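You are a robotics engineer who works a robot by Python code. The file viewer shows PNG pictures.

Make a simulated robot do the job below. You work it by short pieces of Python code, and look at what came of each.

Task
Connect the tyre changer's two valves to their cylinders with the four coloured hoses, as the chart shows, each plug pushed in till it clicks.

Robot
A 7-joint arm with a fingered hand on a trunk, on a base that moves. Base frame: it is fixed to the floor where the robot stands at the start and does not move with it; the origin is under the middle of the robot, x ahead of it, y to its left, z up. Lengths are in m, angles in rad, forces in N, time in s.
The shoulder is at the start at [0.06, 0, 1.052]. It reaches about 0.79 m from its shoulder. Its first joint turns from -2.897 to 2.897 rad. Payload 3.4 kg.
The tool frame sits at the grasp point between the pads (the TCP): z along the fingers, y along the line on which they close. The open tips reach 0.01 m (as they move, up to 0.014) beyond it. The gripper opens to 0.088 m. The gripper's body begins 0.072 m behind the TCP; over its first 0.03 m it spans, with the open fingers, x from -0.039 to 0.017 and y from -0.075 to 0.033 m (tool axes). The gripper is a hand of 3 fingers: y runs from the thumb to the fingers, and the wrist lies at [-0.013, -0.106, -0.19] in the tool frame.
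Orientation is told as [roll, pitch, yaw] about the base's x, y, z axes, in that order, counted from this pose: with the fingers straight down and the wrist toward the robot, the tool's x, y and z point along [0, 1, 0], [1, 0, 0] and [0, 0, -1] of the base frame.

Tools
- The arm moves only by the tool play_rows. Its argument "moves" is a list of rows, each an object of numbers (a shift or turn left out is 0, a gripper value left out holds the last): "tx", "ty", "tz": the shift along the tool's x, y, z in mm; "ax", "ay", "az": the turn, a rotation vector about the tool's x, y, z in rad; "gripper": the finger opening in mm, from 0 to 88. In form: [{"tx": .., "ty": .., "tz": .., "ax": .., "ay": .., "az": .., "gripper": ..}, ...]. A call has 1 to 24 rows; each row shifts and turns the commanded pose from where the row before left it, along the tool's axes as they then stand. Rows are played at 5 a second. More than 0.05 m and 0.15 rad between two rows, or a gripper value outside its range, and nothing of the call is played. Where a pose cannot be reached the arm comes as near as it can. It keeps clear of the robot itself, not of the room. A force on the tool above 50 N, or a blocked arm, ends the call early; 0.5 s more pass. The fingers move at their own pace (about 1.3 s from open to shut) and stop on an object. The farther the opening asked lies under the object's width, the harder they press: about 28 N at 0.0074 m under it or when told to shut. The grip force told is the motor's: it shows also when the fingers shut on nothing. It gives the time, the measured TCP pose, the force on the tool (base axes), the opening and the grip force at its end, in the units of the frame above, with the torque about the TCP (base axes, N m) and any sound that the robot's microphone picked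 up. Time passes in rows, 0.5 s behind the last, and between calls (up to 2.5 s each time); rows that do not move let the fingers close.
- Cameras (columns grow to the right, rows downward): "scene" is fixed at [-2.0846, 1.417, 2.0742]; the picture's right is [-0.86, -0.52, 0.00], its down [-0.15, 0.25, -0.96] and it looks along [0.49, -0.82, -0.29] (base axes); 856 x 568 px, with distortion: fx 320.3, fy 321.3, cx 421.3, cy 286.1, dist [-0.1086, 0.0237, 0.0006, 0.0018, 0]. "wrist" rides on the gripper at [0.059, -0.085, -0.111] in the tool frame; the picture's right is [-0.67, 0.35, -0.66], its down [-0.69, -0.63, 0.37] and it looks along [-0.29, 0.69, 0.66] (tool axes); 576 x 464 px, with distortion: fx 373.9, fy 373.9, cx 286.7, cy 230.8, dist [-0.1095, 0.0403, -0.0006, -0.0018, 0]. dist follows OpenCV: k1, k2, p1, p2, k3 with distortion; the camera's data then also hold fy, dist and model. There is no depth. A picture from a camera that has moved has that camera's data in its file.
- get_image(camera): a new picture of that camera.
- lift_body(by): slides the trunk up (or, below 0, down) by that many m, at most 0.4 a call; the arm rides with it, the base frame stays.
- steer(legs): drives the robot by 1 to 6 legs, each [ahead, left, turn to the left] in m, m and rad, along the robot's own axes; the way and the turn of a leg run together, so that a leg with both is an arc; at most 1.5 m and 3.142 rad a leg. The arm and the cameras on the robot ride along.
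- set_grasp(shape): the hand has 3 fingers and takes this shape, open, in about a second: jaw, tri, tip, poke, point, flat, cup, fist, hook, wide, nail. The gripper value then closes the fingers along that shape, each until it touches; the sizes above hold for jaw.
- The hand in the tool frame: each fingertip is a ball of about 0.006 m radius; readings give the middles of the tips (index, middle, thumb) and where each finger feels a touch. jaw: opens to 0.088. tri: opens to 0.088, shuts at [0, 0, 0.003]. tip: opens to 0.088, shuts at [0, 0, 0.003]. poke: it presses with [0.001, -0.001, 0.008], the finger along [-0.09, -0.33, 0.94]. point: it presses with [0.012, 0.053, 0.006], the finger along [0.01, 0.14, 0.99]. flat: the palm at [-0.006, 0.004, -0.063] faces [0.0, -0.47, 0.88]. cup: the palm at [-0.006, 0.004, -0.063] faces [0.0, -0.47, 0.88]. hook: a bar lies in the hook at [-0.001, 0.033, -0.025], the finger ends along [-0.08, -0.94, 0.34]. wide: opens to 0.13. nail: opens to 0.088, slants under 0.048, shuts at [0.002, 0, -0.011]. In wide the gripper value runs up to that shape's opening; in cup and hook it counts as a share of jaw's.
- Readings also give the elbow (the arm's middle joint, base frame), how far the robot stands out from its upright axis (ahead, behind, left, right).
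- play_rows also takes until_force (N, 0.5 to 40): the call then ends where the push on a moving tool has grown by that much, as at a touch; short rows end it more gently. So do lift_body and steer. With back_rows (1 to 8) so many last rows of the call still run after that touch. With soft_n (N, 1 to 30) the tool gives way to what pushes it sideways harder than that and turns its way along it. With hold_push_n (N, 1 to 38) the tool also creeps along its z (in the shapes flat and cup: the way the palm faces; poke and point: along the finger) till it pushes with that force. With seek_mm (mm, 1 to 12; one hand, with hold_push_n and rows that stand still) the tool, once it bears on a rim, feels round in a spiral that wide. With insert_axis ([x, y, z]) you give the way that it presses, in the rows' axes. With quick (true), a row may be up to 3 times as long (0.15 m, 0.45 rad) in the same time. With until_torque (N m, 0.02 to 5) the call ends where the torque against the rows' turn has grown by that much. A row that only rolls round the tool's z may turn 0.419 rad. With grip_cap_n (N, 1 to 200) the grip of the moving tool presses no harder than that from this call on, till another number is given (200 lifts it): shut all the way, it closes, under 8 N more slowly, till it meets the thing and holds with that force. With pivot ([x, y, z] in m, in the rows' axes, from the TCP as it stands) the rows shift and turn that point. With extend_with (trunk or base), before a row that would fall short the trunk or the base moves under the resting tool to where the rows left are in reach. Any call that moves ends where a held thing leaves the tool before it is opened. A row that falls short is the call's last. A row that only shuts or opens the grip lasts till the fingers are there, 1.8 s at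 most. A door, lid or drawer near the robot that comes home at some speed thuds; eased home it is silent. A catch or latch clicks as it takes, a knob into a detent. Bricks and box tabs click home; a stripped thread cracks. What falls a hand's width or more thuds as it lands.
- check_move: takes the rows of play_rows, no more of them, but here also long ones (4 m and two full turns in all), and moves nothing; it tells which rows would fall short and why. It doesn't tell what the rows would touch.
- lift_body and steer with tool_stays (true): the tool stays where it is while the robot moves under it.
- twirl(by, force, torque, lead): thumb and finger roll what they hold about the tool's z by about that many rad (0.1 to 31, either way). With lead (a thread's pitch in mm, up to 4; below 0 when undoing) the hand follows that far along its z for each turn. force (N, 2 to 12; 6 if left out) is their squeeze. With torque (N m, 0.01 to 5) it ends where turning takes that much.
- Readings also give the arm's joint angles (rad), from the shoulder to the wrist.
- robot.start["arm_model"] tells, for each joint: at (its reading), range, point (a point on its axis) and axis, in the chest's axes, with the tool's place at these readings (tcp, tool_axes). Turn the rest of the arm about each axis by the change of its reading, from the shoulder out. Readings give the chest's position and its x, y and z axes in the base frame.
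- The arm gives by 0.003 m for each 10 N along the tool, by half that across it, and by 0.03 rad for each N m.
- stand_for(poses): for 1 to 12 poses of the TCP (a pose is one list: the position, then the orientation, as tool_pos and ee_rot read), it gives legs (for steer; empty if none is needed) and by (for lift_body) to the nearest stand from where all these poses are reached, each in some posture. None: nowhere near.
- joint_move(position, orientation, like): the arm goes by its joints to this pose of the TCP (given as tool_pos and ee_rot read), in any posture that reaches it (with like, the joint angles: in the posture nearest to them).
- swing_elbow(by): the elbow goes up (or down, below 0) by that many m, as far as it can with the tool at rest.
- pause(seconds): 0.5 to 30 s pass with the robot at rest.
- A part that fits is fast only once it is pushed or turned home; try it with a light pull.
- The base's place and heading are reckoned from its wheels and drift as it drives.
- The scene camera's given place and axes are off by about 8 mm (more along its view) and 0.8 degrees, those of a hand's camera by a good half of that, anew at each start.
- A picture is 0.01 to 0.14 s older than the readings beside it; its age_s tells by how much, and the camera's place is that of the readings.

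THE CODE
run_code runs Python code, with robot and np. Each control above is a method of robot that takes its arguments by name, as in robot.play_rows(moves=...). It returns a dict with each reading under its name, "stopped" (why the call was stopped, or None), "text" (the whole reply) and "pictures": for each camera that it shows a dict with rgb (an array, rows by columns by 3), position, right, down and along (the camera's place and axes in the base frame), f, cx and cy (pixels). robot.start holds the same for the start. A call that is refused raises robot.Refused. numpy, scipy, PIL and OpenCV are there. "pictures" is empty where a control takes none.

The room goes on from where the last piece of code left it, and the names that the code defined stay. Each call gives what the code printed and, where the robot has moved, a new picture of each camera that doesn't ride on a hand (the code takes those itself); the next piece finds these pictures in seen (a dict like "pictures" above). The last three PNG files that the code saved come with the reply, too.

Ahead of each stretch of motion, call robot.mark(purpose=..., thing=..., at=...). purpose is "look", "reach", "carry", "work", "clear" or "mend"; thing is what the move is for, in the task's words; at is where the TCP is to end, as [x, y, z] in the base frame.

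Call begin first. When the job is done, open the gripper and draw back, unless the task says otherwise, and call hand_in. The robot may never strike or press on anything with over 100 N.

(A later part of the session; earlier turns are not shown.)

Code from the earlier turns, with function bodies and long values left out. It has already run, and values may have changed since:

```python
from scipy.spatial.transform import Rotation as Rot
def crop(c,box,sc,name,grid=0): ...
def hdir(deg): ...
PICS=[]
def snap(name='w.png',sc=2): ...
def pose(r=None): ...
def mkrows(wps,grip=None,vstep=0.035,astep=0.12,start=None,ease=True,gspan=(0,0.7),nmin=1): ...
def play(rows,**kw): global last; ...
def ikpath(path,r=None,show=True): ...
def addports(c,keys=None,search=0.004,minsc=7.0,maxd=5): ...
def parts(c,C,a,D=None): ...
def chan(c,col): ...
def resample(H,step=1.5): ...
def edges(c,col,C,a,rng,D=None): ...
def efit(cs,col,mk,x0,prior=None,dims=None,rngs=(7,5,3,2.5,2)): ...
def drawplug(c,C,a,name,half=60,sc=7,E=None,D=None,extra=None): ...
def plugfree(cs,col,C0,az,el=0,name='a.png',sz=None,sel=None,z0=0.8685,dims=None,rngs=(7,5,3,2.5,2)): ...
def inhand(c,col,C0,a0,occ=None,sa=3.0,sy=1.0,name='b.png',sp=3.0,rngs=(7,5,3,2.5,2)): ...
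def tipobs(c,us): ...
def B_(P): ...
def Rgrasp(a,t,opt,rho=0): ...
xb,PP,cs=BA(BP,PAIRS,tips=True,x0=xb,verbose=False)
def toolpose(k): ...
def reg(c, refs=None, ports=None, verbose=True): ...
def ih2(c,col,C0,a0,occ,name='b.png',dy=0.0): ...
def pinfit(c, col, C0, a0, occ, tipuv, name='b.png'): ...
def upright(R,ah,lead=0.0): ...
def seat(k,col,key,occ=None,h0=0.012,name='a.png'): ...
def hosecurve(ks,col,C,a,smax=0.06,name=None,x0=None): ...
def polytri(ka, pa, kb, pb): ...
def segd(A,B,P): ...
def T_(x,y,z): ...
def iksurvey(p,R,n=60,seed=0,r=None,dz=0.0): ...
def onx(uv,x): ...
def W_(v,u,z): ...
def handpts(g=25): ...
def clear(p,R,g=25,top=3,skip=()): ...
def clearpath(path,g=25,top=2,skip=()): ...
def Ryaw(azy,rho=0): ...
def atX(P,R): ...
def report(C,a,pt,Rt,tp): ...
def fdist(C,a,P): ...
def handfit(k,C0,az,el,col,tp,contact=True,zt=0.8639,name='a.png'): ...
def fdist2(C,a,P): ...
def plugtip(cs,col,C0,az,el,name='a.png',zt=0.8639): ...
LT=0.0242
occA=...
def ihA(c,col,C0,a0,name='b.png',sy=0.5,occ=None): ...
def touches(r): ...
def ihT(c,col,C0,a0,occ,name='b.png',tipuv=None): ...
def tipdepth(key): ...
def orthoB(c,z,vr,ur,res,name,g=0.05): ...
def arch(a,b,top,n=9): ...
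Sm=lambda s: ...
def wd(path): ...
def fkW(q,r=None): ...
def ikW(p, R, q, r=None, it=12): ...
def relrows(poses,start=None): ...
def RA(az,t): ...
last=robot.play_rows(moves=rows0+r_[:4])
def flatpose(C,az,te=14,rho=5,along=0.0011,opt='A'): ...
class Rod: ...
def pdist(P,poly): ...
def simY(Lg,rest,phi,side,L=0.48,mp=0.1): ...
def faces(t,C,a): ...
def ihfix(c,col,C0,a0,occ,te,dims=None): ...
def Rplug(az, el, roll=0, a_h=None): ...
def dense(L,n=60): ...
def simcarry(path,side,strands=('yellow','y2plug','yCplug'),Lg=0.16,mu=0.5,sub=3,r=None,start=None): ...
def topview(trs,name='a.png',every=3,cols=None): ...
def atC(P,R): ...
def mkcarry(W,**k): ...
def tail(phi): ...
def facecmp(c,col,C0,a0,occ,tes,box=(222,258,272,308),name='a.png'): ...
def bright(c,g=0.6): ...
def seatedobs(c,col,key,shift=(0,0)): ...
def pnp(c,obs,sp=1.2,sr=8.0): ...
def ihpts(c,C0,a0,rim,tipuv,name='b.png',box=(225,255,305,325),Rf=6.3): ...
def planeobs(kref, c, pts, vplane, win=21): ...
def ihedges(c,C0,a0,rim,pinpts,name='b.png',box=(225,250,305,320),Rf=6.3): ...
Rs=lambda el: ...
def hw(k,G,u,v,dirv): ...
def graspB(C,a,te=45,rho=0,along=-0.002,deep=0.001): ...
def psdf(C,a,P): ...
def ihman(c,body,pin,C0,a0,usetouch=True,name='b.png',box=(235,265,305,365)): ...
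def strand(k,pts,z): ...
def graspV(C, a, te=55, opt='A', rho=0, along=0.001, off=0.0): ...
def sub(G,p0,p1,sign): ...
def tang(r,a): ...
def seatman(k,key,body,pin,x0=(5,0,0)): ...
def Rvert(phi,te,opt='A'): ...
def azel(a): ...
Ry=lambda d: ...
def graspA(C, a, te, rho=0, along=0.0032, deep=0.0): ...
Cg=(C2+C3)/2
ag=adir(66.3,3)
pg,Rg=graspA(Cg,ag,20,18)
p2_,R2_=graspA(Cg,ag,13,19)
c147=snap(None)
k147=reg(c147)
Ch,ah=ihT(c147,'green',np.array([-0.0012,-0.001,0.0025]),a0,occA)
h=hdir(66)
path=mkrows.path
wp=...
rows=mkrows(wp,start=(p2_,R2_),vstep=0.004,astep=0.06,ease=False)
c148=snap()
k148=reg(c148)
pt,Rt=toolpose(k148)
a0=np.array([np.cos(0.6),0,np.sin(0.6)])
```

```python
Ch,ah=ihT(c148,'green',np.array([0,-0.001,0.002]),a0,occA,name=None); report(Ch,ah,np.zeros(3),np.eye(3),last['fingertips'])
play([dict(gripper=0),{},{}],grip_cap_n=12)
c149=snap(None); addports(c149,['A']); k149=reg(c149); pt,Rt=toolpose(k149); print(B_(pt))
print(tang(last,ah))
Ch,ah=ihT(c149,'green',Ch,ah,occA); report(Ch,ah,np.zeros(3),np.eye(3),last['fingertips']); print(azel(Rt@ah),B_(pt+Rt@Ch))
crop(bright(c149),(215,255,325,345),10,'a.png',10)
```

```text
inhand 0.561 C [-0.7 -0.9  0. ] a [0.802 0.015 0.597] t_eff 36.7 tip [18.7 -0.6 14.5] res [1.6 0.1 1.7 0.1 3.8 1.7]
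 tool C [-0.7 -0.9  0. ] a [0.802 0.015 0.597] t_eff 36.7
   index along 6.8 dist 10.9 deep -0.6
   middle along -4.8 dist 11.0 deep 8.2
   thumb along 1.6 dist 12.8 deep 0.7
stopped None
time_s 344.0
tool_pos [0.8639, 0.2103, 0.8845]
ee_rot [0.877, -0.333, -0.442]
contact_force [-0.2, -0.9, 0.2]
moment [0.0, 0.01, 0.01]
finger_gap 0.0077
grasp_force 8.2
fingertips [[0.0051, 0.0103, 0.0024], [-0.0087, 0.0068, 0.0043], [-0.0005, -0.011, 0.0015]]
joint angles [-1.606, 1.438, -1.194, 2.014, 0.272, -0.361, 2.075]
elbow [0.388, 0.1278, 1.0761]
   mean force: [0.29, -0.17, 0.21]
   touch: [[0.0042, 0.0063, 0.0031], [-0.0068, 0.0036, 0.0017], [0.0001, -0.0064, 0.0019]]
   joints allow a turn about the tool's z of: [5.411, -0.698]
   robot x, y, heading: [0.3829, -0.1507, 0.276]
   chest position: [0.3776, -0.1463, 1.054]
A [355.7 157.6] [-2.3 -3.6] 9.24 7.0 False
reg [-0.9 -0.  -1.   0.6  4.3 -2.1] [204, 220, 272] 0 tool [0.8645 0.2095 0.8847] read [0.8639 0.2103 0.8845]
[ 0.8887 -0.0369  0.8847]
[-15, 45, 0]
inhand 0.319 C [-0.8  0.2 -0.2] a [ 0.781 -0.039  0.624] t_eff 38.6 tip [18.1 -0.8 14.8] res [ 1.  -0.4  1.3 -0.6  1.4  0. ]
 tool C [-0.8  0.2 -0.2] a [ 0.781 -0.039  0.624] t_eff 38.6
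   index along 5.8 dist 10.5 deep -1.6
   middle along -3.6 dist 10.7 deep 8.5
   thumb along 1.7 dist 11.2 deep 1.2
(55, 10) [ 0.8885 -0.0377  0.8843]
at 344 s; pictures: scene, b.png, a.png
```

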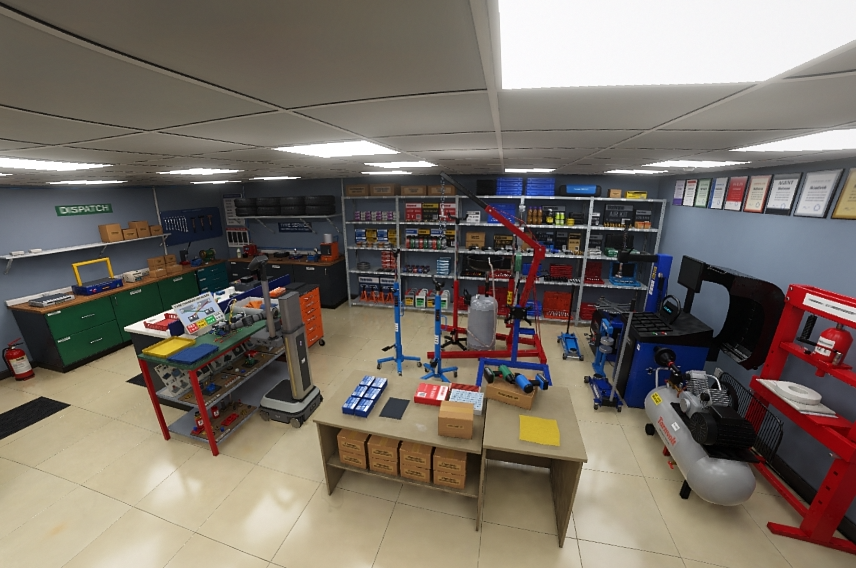

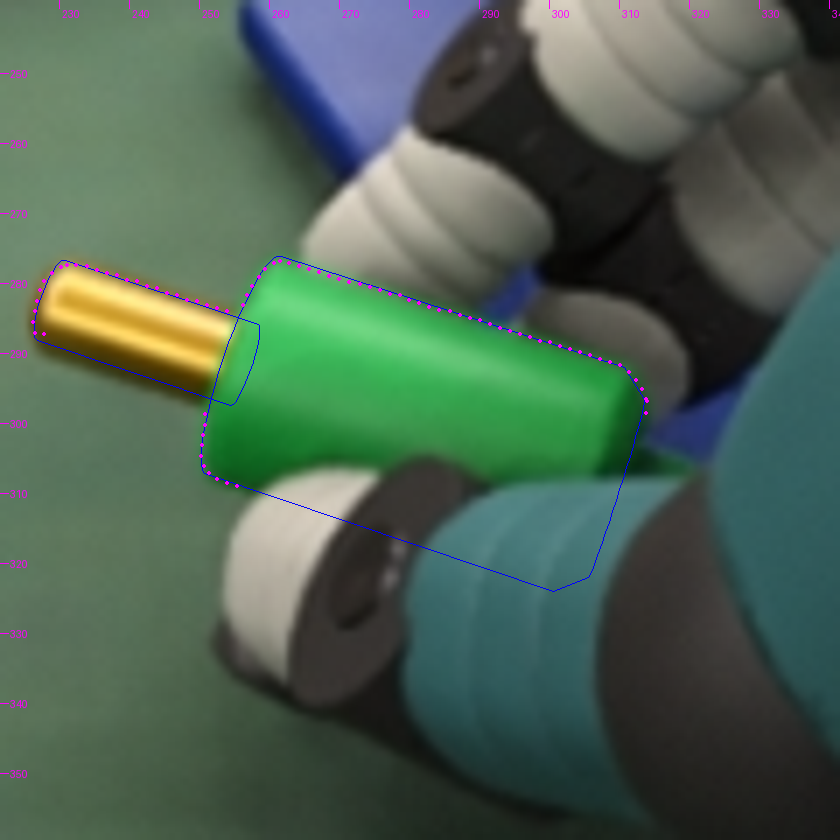

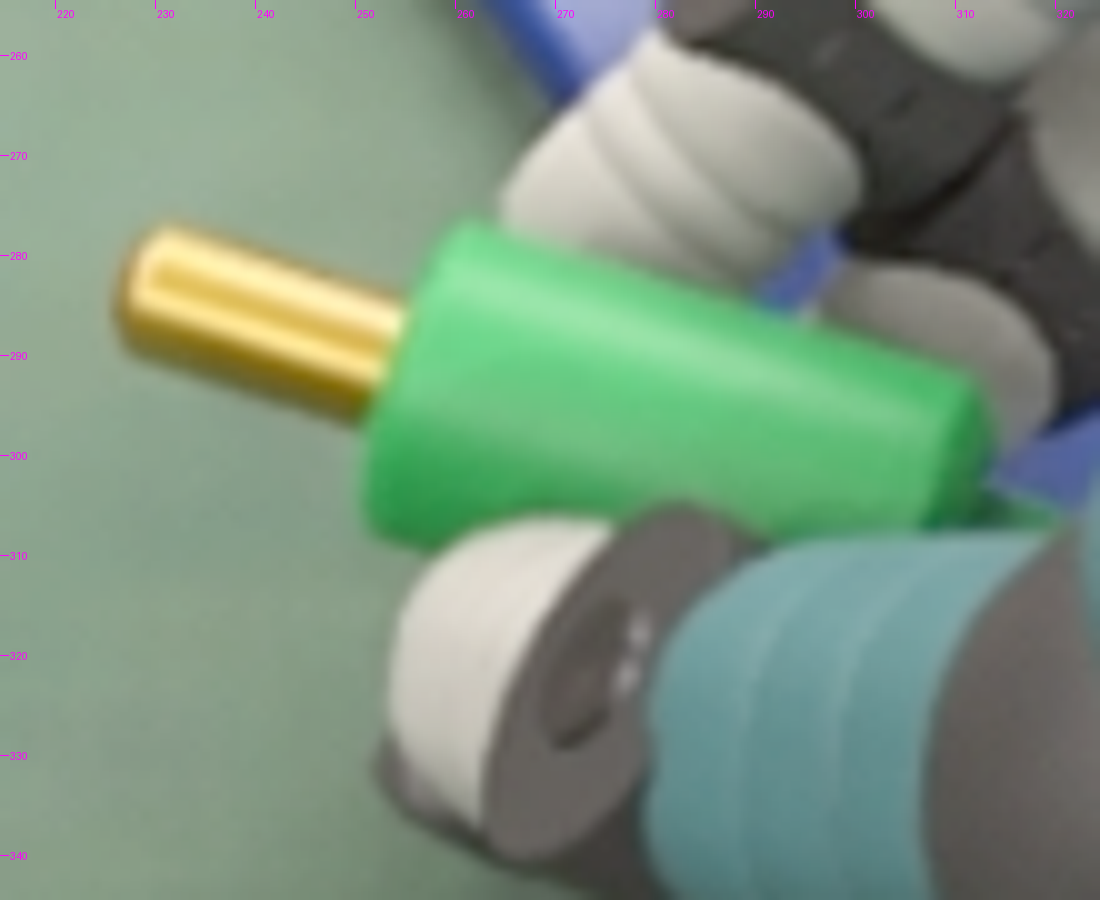

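```python
az0,el0=azel(Rt@ah)
for r in (-25,-19,19,25): print(r,round(np.degrees(Rot.from_matrix(Rplug(az0,el0,r)@Rt.T).magnitude()),1))
sg=min((-1,1),key=lambda s:Rot.from_matrix(Rplug(az0,el0,s*19)@Rt.T).magnitude())
W=[(0.891,-0.034,0.905,56,5,sg*20),(0.902,-0.036,0.94,62,-20,sg*27),(0.928,-0.065,0.966,68,-55,sg*35),(0.952,-0.099,0.970,70,-82,sg*38),(0.9595,-0.1097,0.965,70,-90,sg*38)]
rows,path=mkcarry(W,vstep=0.022,astep=0.105); print(len(rows)); clearpath(path,g=10); wd(path); ikpath(path); print(azel(-path[-1][1][:,2]))
```

```text
-25 3.4
-19 2.6
19 40.6
25 46.6
20
[ 0.8899 -0.0348  0.895 ] [(np.float64(16.7), 'plate', 'middle'), (np.float64(18.8), 'cylAB', 'middle')]
[ 0.8917 -0.0332  0.9085] [(np.float64(19.8), 'cylAB', 'middle'), (np.float64(30.3), 'plate', 'middle')]
[ 0.8936 -0.0333  0.9183] [(np.float64(23.8), 'cylAB', 'middle'), (np.float64(34.8), 'rodA', 'middle')]
[ 0.8957 -0.0336  0.926 ] [(np.float64(30.6), 'cylAB', 'middle'), (np.float64(36.7), 'rodA', 'middle')]
[ 0.8981 -0.0341  0.9322] [(np.float64(36.9), 'cylAB', 'middle'), (np.float64(37.9), 'rodA', 'middle')]
[ 0.9008 -0.0348  0.9375] [(np.float64(39.3), 'rodA', 'middle'), (np.float64(41.0), 'cylAB', 'middle')]
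[ 0.9038 -0.0359  0.9427] [(np.float64(41.4), 'rodA', 'middle'), (np.float64(43.5), 'cylAB', 'middle')]
[ 0.9072 -0.0385  0.9478] [(np.float64(43.6), 'cylAB', 'middle'), (np.float64(43.7), 'rodA', 'middle')]
[ 0.9109 -0.0424  0.9526] [(np.float64(43.4), 'cylAB', 'middle'), (np.float64(46.4), 'rodA', 'middle')]
[ 0.9149 -0.0473  0.9569] [(np.float64(43.1), 'cylAB', 'middle'), (np.float64(49.5), 'rodA', 'middle')]
[ 0.9191 -0.0527  0.9607] [(np.float64(42.9), 'cylAB', 'middle'), (np.float64(51.5), 'rodA', 'thumb')]
[ 0.9234 -0.0585  0.9635] [(np.float64(41.5), 'cylAB', 'thumb'), (np.float64(51.5), 'rodA', 'thumb')]
[ 0.9278 -0.0642  0.9654] [(np.float64(38.3), 'cylAB', 'thumb'), (np.float64(51.6), 'rodA', 'thumb')]
[ 0.9323 -0.0702  0.9666] [(np.float64(35.5), 'cylAB', 'thumb'), (np.float64(51.7), 'rodA', 'thumb')]
[ 0.9372 -0.077   0.9677] [(np.float64(33.3), 'cylAB', 'thumb'), (np.float64(47.0), 'chart', 'middle')]
[ 0.9422 -0.0844  0.9685] [(np.float64(32.2), 'cylAB', 'thumb'), (np.float64(41.2), 'chart', 'middle')]
[ 0.9473 -0.092   0.9691] [(np.float64(32.5), 'cylAB', 'thumb'), (np.float64(35.3), 'chart', 'middle')]
[ 0.9524 -0.0995  0.9692] [(np.float64(29.5), 'chart', 'middle'), (np.float64(32.6), 'cylAB', 'index')]
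[ 0.9569 -0.106   0.9664] [(np.float64(24.3), 'chart', 'middle'), (np.float64(29.1), 'cylAB', 'index')]
[ 0.9593 -0.1095  0.9642] [(np.float64(21.6), 'chart', 'middle'), (np.float64(26.7), 'cylAB', 'index')]
wrist-shoulder [0.365, 0.367, 0.37, 0.376, 0.382, 0.39, 0.397, 0.405, 0.412, 0.419, 0.426, 0.433, 0.44, 0.449, 0.457, 0.465, 0.473, 0.481, 0.489, 0.493]
[-1.52  1.21 -1.11  2.01  0.4  -0.38  1.7 ] 0.0 0.0 elbow [0.41 0.12 1.13] wrist [0.68 0.13 0.97]
[-1.48  1.06 -1.09  2.    0.38 -0.34  1.49] 0.0 0.0 elbow [0.42 0.11 1.17] wrist [0.68 0.14 1.  ]
[-1.47  1.01 -1.1   1.99  0.38 -0.28  1.34] 0.0 0.0 elbow [0.43 0.1  1.18] wrist [0.69 0.14 1.02]
[-1.47  0.98 -1.12  1.96  0.37 -0.22  1.23] 0.0 0.0 elbow [0.43 0.1  1.19] wrist [0.69 0.15 1.03]
[-1.47  0.96 -1.14  1.93  0.35 -0.16  1.13] 0.0 0.0 elbow [0.43 0.09 1.19] wrist [0.7  0.15 1.04]
[-1.47  0.96 -1.15  1.9   0.32 -0.09  1.06] 0.0 0.0 elbow [0.43 0.09 1.19] wrist [0.7  0.16 1.05]
[-1.46  0.96 -1.17  1.86  0.28 -0.03  0.99] 0.0 0.0 elbow [0.43 0.09 1.19] wrist [0.7  0.16 1.06]
[-1.45  0.95 -1.18  1.83  0.23  0.02  0.93] 0.0 0.0 elbow [0.43 0.09 1.19] wrist [0.71 0.17 1.07]
[-1.43  0.94 -1.18  1.79  0.17  0.07  0.88] 0.0 0.0 elbow [0.44 0.09 1.2 ] wrist [0.71 0.17 1.08]
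[-1.41  0.93 -1.17  1.75  0.11  0.11  0.83] 0.0 0.0 elbow [0.44 0.09 1.2 ] wrist [0.72 0.18 1.09]
[-1.38  0.93 -1.16  1.72  0.05  0.15  0.78] 0.0 0.0 elbow [0.45 0.09 1.2 ] wrist [0.73 0.18 1.09]
[-1.36  0.92 -1.15  1.68 -0.02  0.19  0.73] 0.0 0.0 elbow [0.45 0.09 1.2 ] wrist [0.73 0.18 1.1 ]
[-1.33  0.92 -1.13  1.64 -0.08  0.23  0.68] 0.0 0.0 elbow [0.46 0.09 1.2 ] wrist [0.74 0.19 1.1 ]
[-1.29  0.92 -1.1   1.6  -0.14  0.28  0.64] 0.0 0.0 elbow [0.47 0.09 1.2 ] wrist [0.74 0.19 1.1 ]
[-1.25  0.93 -1.07  1.55 -0.2   0.33  0.59] 0.0 0.0 elbow [0.48 0.09 1.2 ] wrist [0.75 0.2  1.1 ]
[-1.21  0.93 -1.03  1.5  -0.26  0.38  0.54] 0.0 0.0 elbow [0.48 0.09 1.2 ] wrist [0.76 0.2  1.1 ]
[-1.17  0.94 -1.    1.45 -0.31  0.43  0.49] 0.0 0.0 elbow [0.49 0.09 1.19] wrist [0.77 0.21 1.1 ]
[-1.13  0.96 -0.97  1.41 -0.36  0.47  0.44] 0.0 0.0 elbow [0.5  0.09 1.19] wrist [0.77 0.21 1.1 ]
[-1.09  0.98 -0.94  1.35 -0.4   0.53  0.4 ] 0.0 0.0 elbow [0.51 0.09 1.18] wrist [0.78 0.22 1.09]
[-1.06  1.   -0.92  1.32 -0.43  0.55  0.39] 0.0 0.0 elbow [0.51 0.09 1.18] wrist [0.78 0.22 1.09]
(108, 39)
at 344 s; pictures: none, as the robot has not moved
```

```python
robot.mark(purpose='carry',thing='green hose plug to port A',at=[float(x) for x in path[-1][0]])
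rows1,path1=mkcarry(W[:3],vstep=0.02,astep=0.10)
play(rows1)
c150=snap(); tg=tang(last,ah); print(tg)
addports(c150,['A']); k150=reg(c150); pt,Rt=toolpose(k150)
C1,a1=ihT(c150,'green',Ch,ah,occA); print(azel(Rt@a1))
g=robot.get_image(camera='scene'); cs=g['pictures']['scene']; crop(cs,(195,290,265,350),14,'s.png',10)
```

```text
stopped None
time_s 347.5
tool_pos [0.9082, 0.1958, 0.9645]
ee_rot [-0.361, -0.358, 0.375]
contact_force [-0.2, -0.5, -0.7]
moment [0.06, -0.05, -0.02]
finger_gap 0.0065
grasp_force 8.1
fingertips [[0.005, 0.0095, 0.0038], [-0.0089, 0.0058, 0.0043], [0.0013, -0.011, 0.0022]]
joint angles [-1.223, 0.787, -0.935, 1.648, -0.721, 0.274, 1.189]
elbow [0.4789, 0.0657, 1.2233]
   touch: [[0.0051, 0.0069, 0.0047], [-0.0068, 0.0046, 0.0005], [0.0008, -0.0077, 0.0025]]
   joints allow a turn about the tool's z of: [1.396, -2.094]
   robot x, y, heading: [0.3829, -0.1507, 0.276]
   chest position: [0.3779, -0.1463, 1.0542]
[-14, 74, -9]
A [254.4 342.7] [ 0.6 -4.2] 8.88 7.9 True
reg [ 0.1 -0.5 -1.2 -0.9  3.  -1.2] [20, 13, 111, 114] 1 tool [0.9098 0.1961 0.9651] read [0.9082 0.1958 0.9645]
inhand 0.386 C [ 0.2  0.1 -0.6] a [ 0.83  -0.003  0.558] t_eff 33.9 tip [20.3  0.1 12.9] res [-0.5  0.6  1.4 -0.   1.5  2.2]
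(70, -50)
at 349 s; pictures: scene, w.png, b.png, s.png
```

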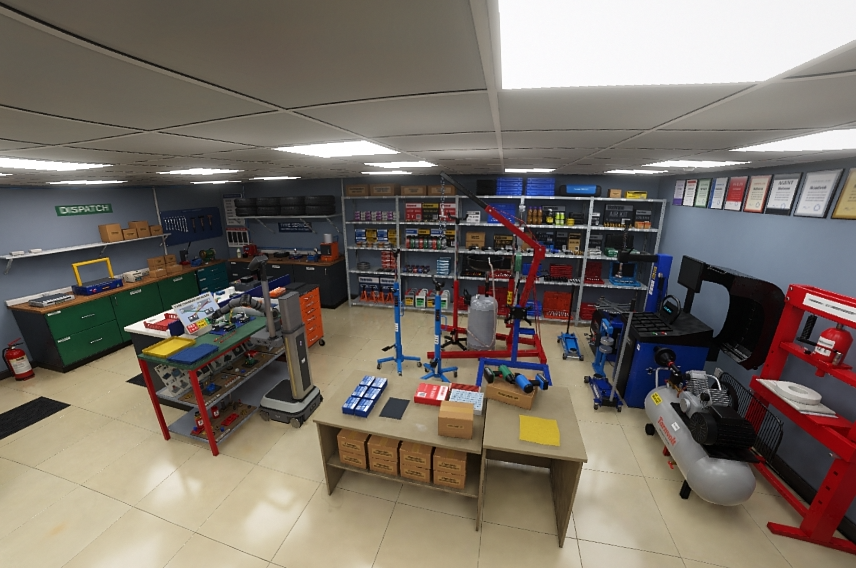

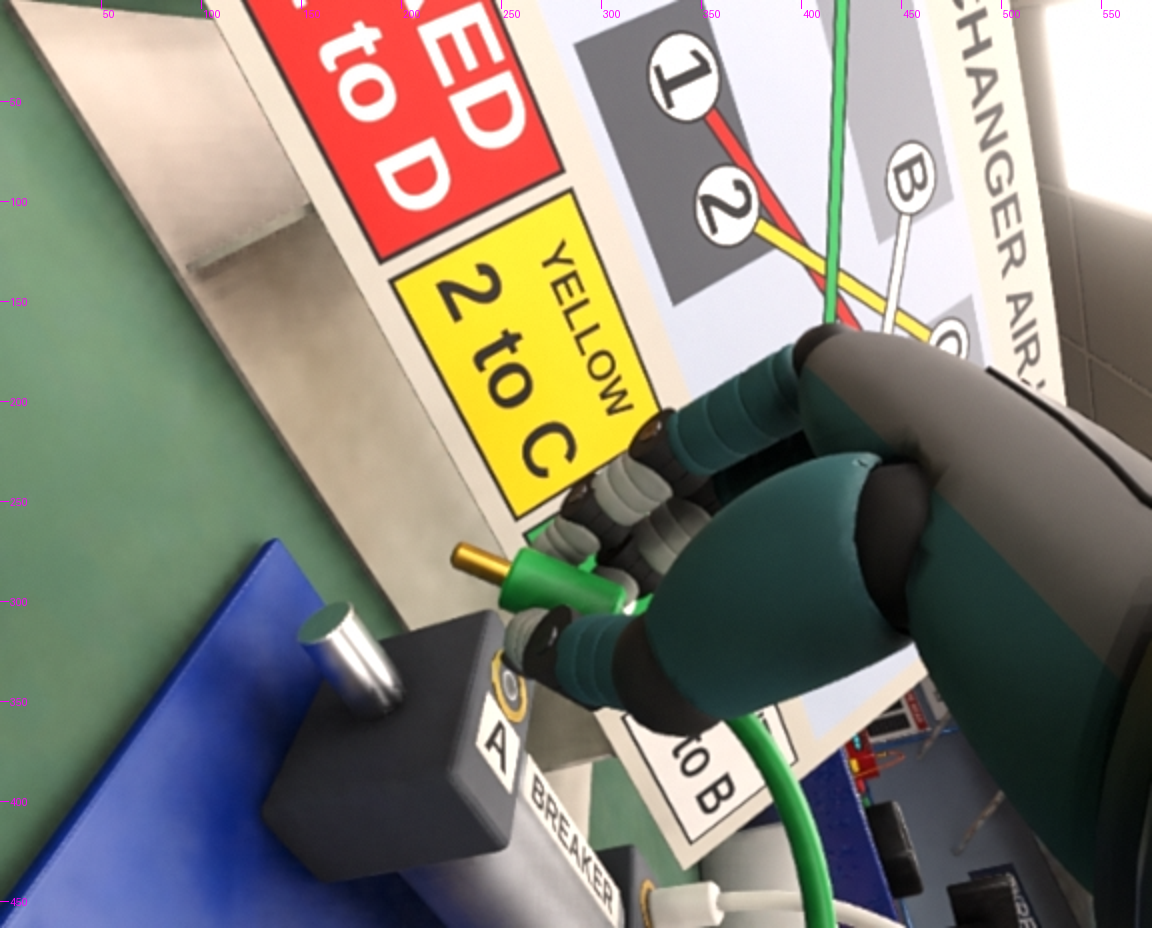

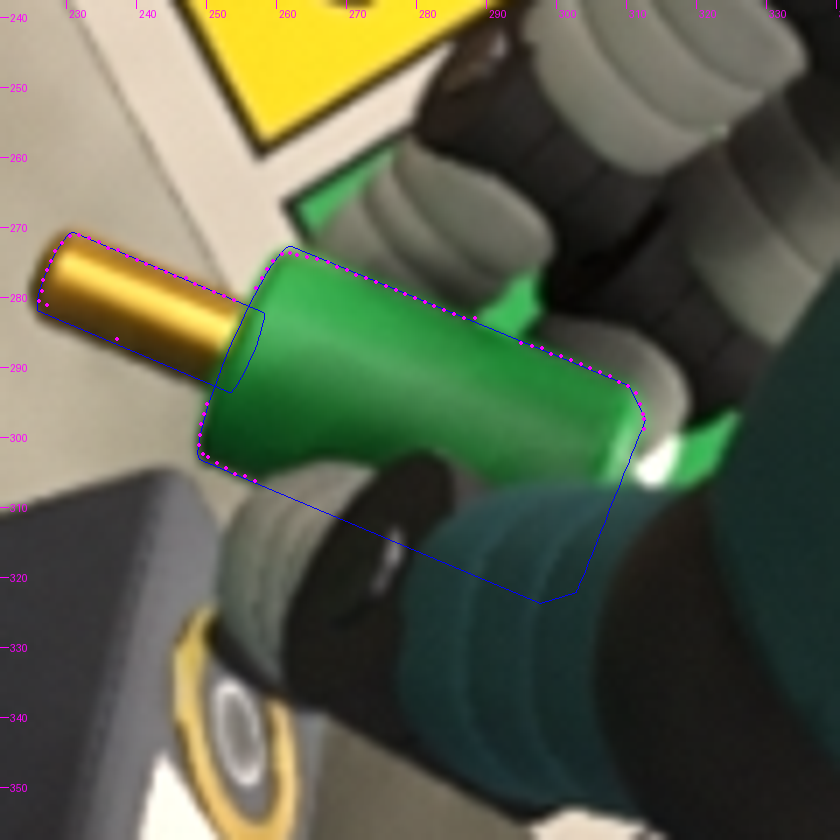

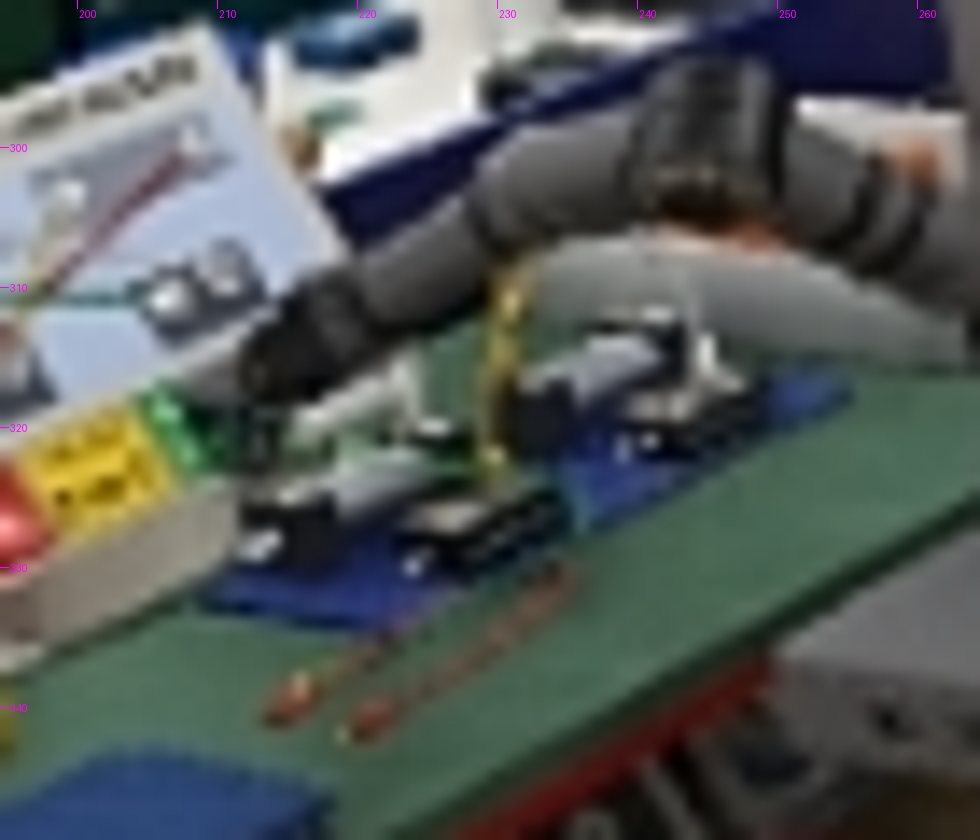

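```python
Ch,ah=C1,a1
W=[(0.950,-0.096,0.969,70,-78,sg*38),(0.9595,-0.1097,0.9266+LT+0.011,70,-91,sg*38)]
rows,path=mkcarry(W,vstep=0.016,astep=0.09); print(len(rows),min(clear(p,R,10,1) for p,R in path))
play(rows)
c151=snap(); print(tang(last,ah))
addports(c151,['A']); k151=reg(c151); pt,Rt=toolpose(k151)
C1,a1=ihT(c151,'green',Ch,ah,occA); print(azel(Rt@a1),'tip-port',(B_(pt+Rt@(C1+LT*a1))-B_(PP['A']))*1e3)
crop(bright(c151),(185,235,325,345),8,'a.png',10)
```

```text
11 [(np.float64(21.5), 'chart', 'middle')]
stopped stopped in row 3: the held thing left the tool; the commanded pose is now the measured one
time_s 350.4
tool_pos [0.9105, 0.1944, 0.9647]
ee_rot [-0.401, -0.34, 0.397]
contact_force [0.6, 0.2, -0.2]
moment [0.01, 0.0, -0.03]
finger_gap 0.0
grasp_force 7.5
fingertips [[0.0051, 0.0048, 0.0025], [-0.0096, 0.0006, 0.0031], [0.0002, -0.0037, 0.0015]]
joint angles [-1.206, 0.782, -0.915, 1.635, -0.733, 0.295, 1.148]
elbow [0.4822, 0.0658, 1.223]
   touch: [[0.0084, 0.0098, -0.021], -, -]
   joints allow a turn about the tool's z of: [1.396, -1.92]
   robot x, y, heading: [0.3829, -0.1507, 0.276]
   chest position: [0.3777, -0.1463, 1.0542]
   stopped in row 3: the held thing left the tool; the commanded pose is now the measured one
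[77, None, None]
A [249.4 338. ] [ 2.5 -3.5] 9.05 9.4 True
reg [ 0.2  0.2 -1.7 -0.1  3.8 -1.4] [409, 26, 15, 114] 1 tool [0.9105 0.1934 0.9652] read [0.9105 0.1944 0.9647]
Traceback (most recent call last):
  File "code291", line 7, in <module>
    C1,a1=ihT(c151,'green',Ch,ah,occA); print(azel(Rt@a1),'tip-port',(B_(pt+Rt@(C1+LT*a1))-B_(PP['A']))*1e3)
          ~~~^^^^^^^^^^^^^^^^^^^^^^^^^
  File "code125", line 17, in ihT
    x,e=efit([t],col,mk,np.zeros(5),prior=pr,rngs=(5,3,2.5,2)); C,a=mk(x)[0]
        ~~~~^^^^^^^^^^^^^^^^^^^^^^^^^^^^^^^^^^^^^^^^^^^^^^^^^^
  File "code48", line 46, in efit
    o=least_squares(res,x,jac=lambda x:np.array([(res(x+0.03*e)-res(x-0.03*e))/0.06 for e in np.eye(len(x))]).T,max_nfev=12); x=o.x
  File "code48", line 44, in res
    o=np.concatenate(o); s=max(0.6,rng/4); o=np.sign(o)*np.sqrt(s*s*np.log1p(o*o/s/s))/1.2
ValueError: need at least one array to concatenate
at 350 s; pictures: scene, w.png
```

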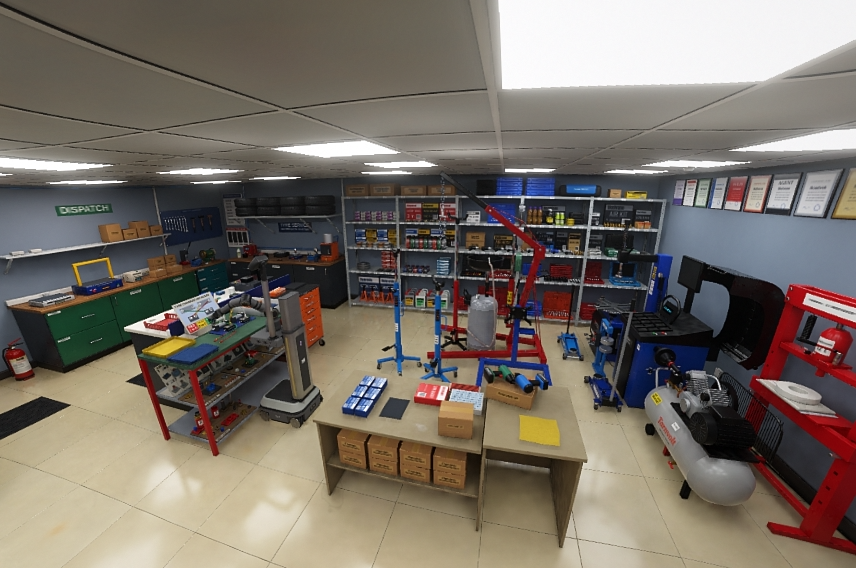

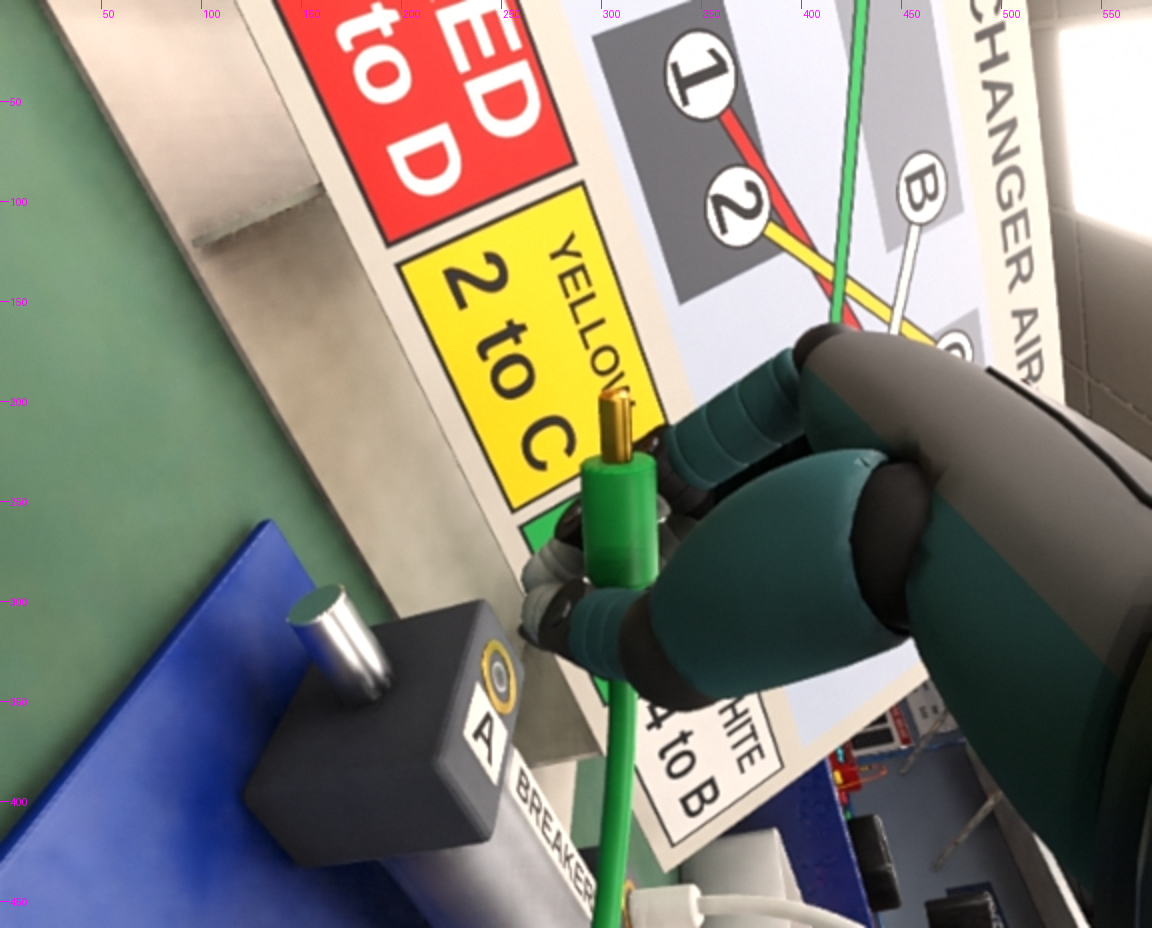

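```python
for i,c in enumerate(PICS):
    r=c.get('r')
    if r is None or r.get('grasp_force',0)<2 or 'fingertips' not in r: continue
    p,R=pose(r); T=touches(r); nm=[k for k,v in globals().items() if v is c and k.startswith('c')]
    print(nm[:1],r['time_s'],'F',r['grasp_force'],'z',round(p[2],3),'zel',azel(-R[:,2]),'xz',round(R[2,0],2),'tips',(np.array(r['fingertips'])*1e3).round(1).tolist(),[None if t is None else (np.array(t)*1e3).round(0).astype(int).tolist() for t in T])
```

```text
8], [-10.5, 8.3, 3.7], [-0.1, -8.7, 2.2]] [[2, 9, 4], [-7, 6, 2], [1, -6, 2]]
['c'] 153.3 F 21.9 z 0.939 zel (-175, 43) xz -0.73 tips [[2.6, 10.7, 3.8], [-10.8, 9.1, 3.2], [-2.3, -8.4, 1.3]] [[2, 9, 4], [-9, 7, 1], [-2, -5, 2]]
['c'] 154.4 F 22.2 z 0.935 zel (-175, 43) xz -0.73 tips [[2.6, 10.7, 3.8], [-10.8, 9.1, 3.2], [-2.3, -8.4, 1.3]] [[3, 9, 4], [-9, 8, 1], [-1, -4, 2]]
['c'] 155.7 F 22.1 z 0.937 zel (-175, 44) xz -0.72 tips [[2.6, 10.7, 3.8], [-10.3, 7.4, 2.5], [1.0, -8.3, 1.7]] [[3, 9, 3], [-8, 6, 1], [1, -4, 2]]
['c'] 168.9 F 22.1 z 0.871 zel (-105, 75) xz 0.24 tips [[5.1, 7.8, 3.5], [-8.0, 10.7, 2.4], [0.0, -10.7, 2.1]] [[5, 6, 4], [-9, 6, 3], [0, -8, 2]]
['c'] 171.4 F 22.1 z 1.001 zel (103, 76) xz -0.24 tips [[3.2, 8.6, 4.5], [-8.0, 10.7, 2.4], [0.0, -10.7, 2.1]] [[4, 6, 4], [-8, 6, 3], [0, -6, 1]]
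['c'] 177.5 F 15.6 z 0.943 zel (-185, 14) xz -0.97 tips [[1.7, 6.8, 3.8], [-8.3, 8.7, 1.7], [-1.9, -13.8, 2.1]] [[2, 4, 3], [-9, 5, 5], [-2, -9, 2]]
['c'] 177.5 F 15.6 z 0.943 zel (-185, 14) xz -0.97 tips [[1.7, 6.8, 3.8], [-8.3, 8.7, 1.7], [-1.9, -13.8, 2.1]] [[2, 4, 3], [-9, 5, 5], [-2, -9, 2]]
['c'] 178.8 F 15.5 z 0.927 zel (-185, 14) xz -0.97 tips [[1.0, 8.2, 4.3], [-10.2, 7.8, 1.6], [0.2, -12.3, 1.7]] [[1, 5, 4], [-10, 5, 4], [-2, -8, 3]]
['c'] 180.4 F 18.9 z 0.922 zel (-185, 14) xz -0.97 tips [[3.2, 7.5, 3.7], [-9.8, 9.4, 3.0], [-2.1, -12.1, 2.1]] [[4, 5, 4], [-10, 5, 4], [-1, -8, 4]]
['c'] 182.3 F 21.9 z 0.925 zel (-185, 14) xz -0.97 tips [[6.2, 9.3, 4.4], [-9.7, 8.4, 2.2], [-0.1, -10.5, 2.4]] [[4, 6, 4], [-10, 7, 4], [0, -8, 3]]
['c'] 182.3 F 21.9 z 0.925 zel (-185, 14) xz -0.97 tips [[6.2, 9.3, 4.4], [-9.7, 8.4, 2.2], [-0.1, -10.5, 2.4]] [[4, 6, 4], [-10, 7, 4], [0, -8, 3]]
['c'] 190.0 F 22.1 z 0.926 zel (-170, 78) xz -0.21 tips [[4.4, -2.3, 1.8], [-8.8, -1.1, 3.8], [-2.2, -0.7, 2.7]] [None, None, None]
['c'] 199.4 F 15.1 z 0.895 zel (71, 82) xz -0.14 tips [[4.6, 9.1, 4.5], [-9.0, 7.9, 2.6], [-0.5, -10.9, 2.3]] [[6, 6, 3], [-6, 6, 8], [0, -7, 3]]
['c'] 204.1 F 4.9 z 0.948 zel (-112, 49) xz 0.66 tips [[5.1, 6.7, 4.6], [-9.7, -1.7, 0.6], [0.5, -6.8, 2.1]] [[4, 7, 7], [-5, 2, 4], [-2, -3, 4]]
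['c'] 205.7 F 5.1 z 0.945 zel (-99, 45) xz 0.69 tips [[5.1, 6.7, 4.6], [-9.7, -1.7, 0.6], [0.4, -5.9, 2.3]] [[3, 8, 7], [-5, 0, 4], [-2, -3, 4]]
['c'] 207.0 F 4.9 z 0.944 zel (-99, 45) xz 0.69 tips [[5.1, 6.7, 4.6], [-9.7, -1.7, 0.6], [0.4, -5.9, 2.3]] [[4, 6, 7], [-5, 0, 6], None]
['c'] 208.1 F 5.0 z 0.947 zel (-99, 44) xz 0.69 tips [[5.1, 6.7, 4.6], [-9.7, -1.7, 0.6], [0.4, -5.9, 2.3]] [[3, 7, 8], [-5, 0, 5], [-2, -3, 3]]
['c'] 209.5 F 5.6 z 0.945 zel (-99, 44) xz 0.7 tips [[5.1, 6.7, 4.6], [-9.7, -1.7, 0.6], [0.4, -5.9, 2.3]] [[3, 8, 7], [-4, -2, 4], [-2, -3, 4]]
['c'] 210.4 F 5.1 z 0.945 zel (-99, 44) xz 0.7 tips [[5.1, 6.7, 4.6], [-9.7, -1.7, 0.6], [0.4, -5.9, 2.3]] [[3, 8, 7], [-5, -1, 5], [-2, -2, 5]]
['c'] 212.4 F 5.1 z 0.939 zel (-99, 44) xz 0.7 tips [[5.1, 6.7, 4.6], [-9.7, -1.7, 0.6], [0.4, -5.9, 2.3]] [[3, 8, 7], None, [-3, -2, 4]]
['c'] 214.6 F 5.5 z 0.931 zel (-99, 44) xz 0.7 tips [[5.1, 6.7, 4.6], [-9.9, -0.2, 1.9], [0.2, -5.3, 2.0]] [[4, 8, 7], None, [-1, -3, 5]]
['c'] 215.9 F 5.0 z 0.936 zel (-99, 44) xz 0.69 tips [[5.1, 8.0, 5.1], [-9.9, -0.2, 1.9], [0.2, -5.3, 2.0]] [[2, 7, 8], None, None]
['c'] 234.1 F 21.8 z 0.877 zel (-66, 66) xz 0.41 tips [[5.0, 5.3, 3.0], [-8.2, 7.6, 4.5], [-0.5, -11.1, 2.2]] [[4, 2, 4], [-8, 6, 3], [-1, -8, 3]]
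['c'] 239.2 F 21.9 z 0.875 zel (-68, 73) xz 0.28 tips [[5.3, -0.5, -0.2], [-10.5, 7.0, 3.0], [-3.3, 3.0, -1.6]] [None, None, None]
['c'] 245.4 F 22.0 z 0.878 zel (-62, 53) xz 0.61 tips [[1.8, 4.5, 3.2], [-8.1, 8.8, 4.4], [1.2, -6.3, 1.6]] [[-1, 4, 7], [-8, 6, 4], [-3, -6, 7]]
['c'] 251.0 F 4.1 z 0.877 zel (-65, 70) xz 0.34 tips [[5.0, 8.0, 4.0], [-9.7, 10.6, 3.4], [0.2, -12.0, 1.3]] [[5, 4, 4], [-9, 6, 2], [0, -8, 4]]
['c'] 253.8 F 3.5 z 0.876 zel (-65, 70) xz 0.34 tips [[5.4, 10.4, 3.4], [-9.2, 11.5, 4.0], [0.3, -11.1, 2.8]] [[4, 6, 5], [-8, 7, 3], [-1, -7, 5]]
['c'] 254.4 F 11.6 z 0.876 zel (-65, 70) xz 0.34 tips [[5.3, 8.7, 4.2], [-9.1, 9.7, 4.3], [0.3, -11.1, 2.8]] [[4, 6, 5], [-10, 6, 3], [-2, -7, 4]]
['c'] 256.2 F 13.2 z 0.88 zel (-65, 70) xz 0.34 tips [[6.5, 4.5, 1.6], [-9.1, 9.7, 4.3], [2.6, -5.1, 2.0]] [[3, 3, 7], [-10, 6, 5], [0, -4, 6]]
['c'] 261.5 F 4.7 z 0.875 zel (-56, 70) xz 0.34 tips [[5.6, 7.5, 4.1], [-9.1, 7.6, 3.3], [0.9, -11.4, 3.3]] [[5, 4, 4], [-8, 4, 1], [1, -10, 3]]
['c'] 262.3 F 5.2 z 0.88 zel (-57, 70) xz 0.35 tips [[4.6, 7.2, 3.9], [-9.0, 8.6, 3.7], [0.8, -9.6, 3.2]] [[5, 4, 4], [-8, 5, 1], [1, -9, 3]]
['c'] 262.9 F 10.9 z 0.88 zel (-57, 70) xz 0.34 tips [[4.6, 7.2, 3.9], [-9.7, 8.8, 4.3], [-0.7, -9.8, 2.5]] [[4, 4, 4], [-8, 5, 1], [0, -9, 3]]
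['c'] 266.4 F 11.0 z 0.982 zel (155, 55) xz -0.56 tips [[3.6, 6.6, 4.2], [-9.7, 8.8, 4.3], [-0.7, -9.8, 2.5]] [[4, 5, 3], [-8, 5, 2], [-1, -8, 4]]
['c'] 270.3 F 10.2 z 0.96 zel (-182, 35) xz -0.8 tips [[4.5, 6.7, 4.2], [-9.2, 7.7, 2.8], [-3.5, -7.8, 3.3]] [[3, 5, 4], [-7, 5, 1], [-3, -7, 3]]
['c'] 272.7 F 10.1 z 0.956 zel (-173, 56) xz -0.5 tips [[5.1, 7.4, 4.0], [-9.1, 7.3, 3.0], [-3.5, -7.8, 3.3]] [[4, 6, 4], [-7, 4, 2], [-2, -8, 3]]
['c'] 275.4 F 14.7 z 0.942 zel (-172, 59) xz -0.46 tips [[7.2, 7.9, 5.8], [-9.2, 4.1, 1.6], [-4.1, -5.1, 0.8]] [[6, 7, 4], [-6, 5, -1], [-3, -4, 2]]
['c'] 277.5 F 15.1 z 0.939 zel (-172, 58) xz -0.47 tips [[4.7, 8.5, 5.3], [-9.2, 3.2, 1.3], [-2.5, -5.3, 2.8]] [[4, 7, 3], [-5, 3, -1], [-2, -3, 2]]
['c'] 279.1 F 21.6 z 0.938 zel (-172, 58) xz -0.47 tips [[4.7, 5.3, 3.7], [-9.3, 4.6, 2.1], [-2.9, -0.4, -0.1]] [[6, 3, 2], None, [-2, -2, -5]]
['c'] 286.8 F 20.0 z 0.94 zel (-182, 46) xz -0.7 tips [[5.8, 6.1, 3.0], [-10.3, 9.6, 2.8], [0.6, -8.4, 1.8]] [[5, 6, 7], [-10, 7, 2], [-1, -5, 3]]
['c'] 287.8 F 20.2 z 0.94 zel (-182, 46) xz -0.7 tips [[5.3, 4.8, 2.8], [-9.1, 9.2, 3.3], [4.6, -6.2, 0.8]] [[4, 5, 8], [-8, 6, 2], [2, -5, 6]]
['c'] 292.7 F 6.3 z 0.963 zel (-167, 50) xz -0.6 tips [[5.8, 3.0, 4.0], [-9.7, 2.0, 4.2], [-0.7, -7.8, 3.7]] [None, None, None]
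['c'] 294.4 F 5.3 z 0.958 zel (-166, 50) xz -0.61 tips [[5.7, 2.2, 2.9], [-9.7, 2.0, 4.2], [-1.1, -5.7, 3.8]] [[6, 3, 8], None, [2, -5, 8]]
['c'] 296.1 F 10.0 z 0.962 zel (-167, 51) xz -0.6 tips [[2.9, -2.9, 0.9], [-11.4, 3.5, 4.0], [-0.9, -5.2, 2.9]] [None, None, None]
['c'] 310.2 F 3.9 z 0.871 zel (-155, 83) xz 0.12 tips [[5.3, 9.3, 4.0], [-8.9, 10.0, 2.3], [-0.5, -13.4, 3.2]] [[5, 6, 4], [-11, 6, 6], [0, -8, 3]]
['c'] 310.9 F 11.8 z 0.871 zel (-153, 83) xz 0.12 tips [[3.8, 8.2, 3.5], [-10.1, 10.5, 3.6], [-0.5, -12.0, 3.1]] [[4, 5, 3], [-10, 6, 4], [0, -8, 3]]
['c'] 315.5 F 11.4 z 0.965 zel (108, 27) xz -0.89 tips [[4.4, 7.0, 3.5], [-9.7, 4.8, 0.8], [-1.6, -6.9, 1.1]] [[5, 8, 3], None, [-2, -5, 2]]
['c'] 319.3 F 12.0 z 0.965 zel (108, 27) xz -0.89 tips [[5.7, -0.2, 3.1], [-9.2, 1.9, 1.5], [-1.1, -2.7, 1.7]] [None, None, None]
['c'] 325.5 F 4.1 z 0.871 zel (-150, 83) xz 0.12 tips [[5.7, 10.1, 3.7], [-9.8, 10.1, 2.9], [-0.7, -12.5, 2.2]] [[5, 6, 3], [-11, 5, 5], [1, -8, 3]]
['c'] 329.9 F 11.8 z 0.917 zel (-100, 80) xz 0.18 tips [[4.1, 10.1, 3.4], [-9.2, 7.8, 2.6], [2.4, -12.0, 1.6]] [[6, 6, 4], [-9, 5, 3], [1, -9, 2]]
['c'] 337.3 F 3.8 z 0.88 zel (-167, 61) xz 0.38 tips [[4.6, 12.5, 3.3], [-8.1, 11.0, 6.2], [0.0, -13.6, 2.6]] [None, [-13, 10, 12], None]
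['c'] 340.6 F 3.7 z 0.878 zel (-179, 65) xz 0.27 tips [[4.7, 11.3, 3.4], [-9.3, 9.4, 4.0], [0.0, -13.2, 1.5]] [[4, 6, 4], [-12, 7, 11], [0, -9, 1]]
['c'] 343.3 F 2.5 z 0.885 zel (-147, 37) xz 0.73 tips [[4.9, 10.1, 3.5], [-9.6, 6.3, 3.7], [0.3, -13.7, 1.7]] [[3, 6, 3], [-7, 4, 1], [0, -8, 2]]
['c'] 344.0 F 8.2 z 0.884 zel (-147, 37) xz 0.73 tips [[5.1, 10.3, 2.4], [-8.7, 6.8, 4.3], [-0.5, -11.0, 1.5]] [[4, 6, 3], [-7, 4, 2], [0, -6, 2]]
['c'] 347.5 F 8.1 z 0.964 zel (138, 61) xz -0.33 tips [[5.0, 9.5, 3.8], [-8.9, 5.8, 4.3], [1.3, -11.0, 2.2]] [[5, 7, 5], [-7, 5, 0], [1, -8, 2]]
['c'] 350.4 F 7.5 z 0.965 zel (135, 60) xz -0.37 tips [[5.1, 4.8, 2.5], [-9.6, 0.6, 3.1], [0.2, -3.7, 1.5]] [[8, 10, -21], None, None]
at 350 s; pictures: none, as the robot has not moved
```

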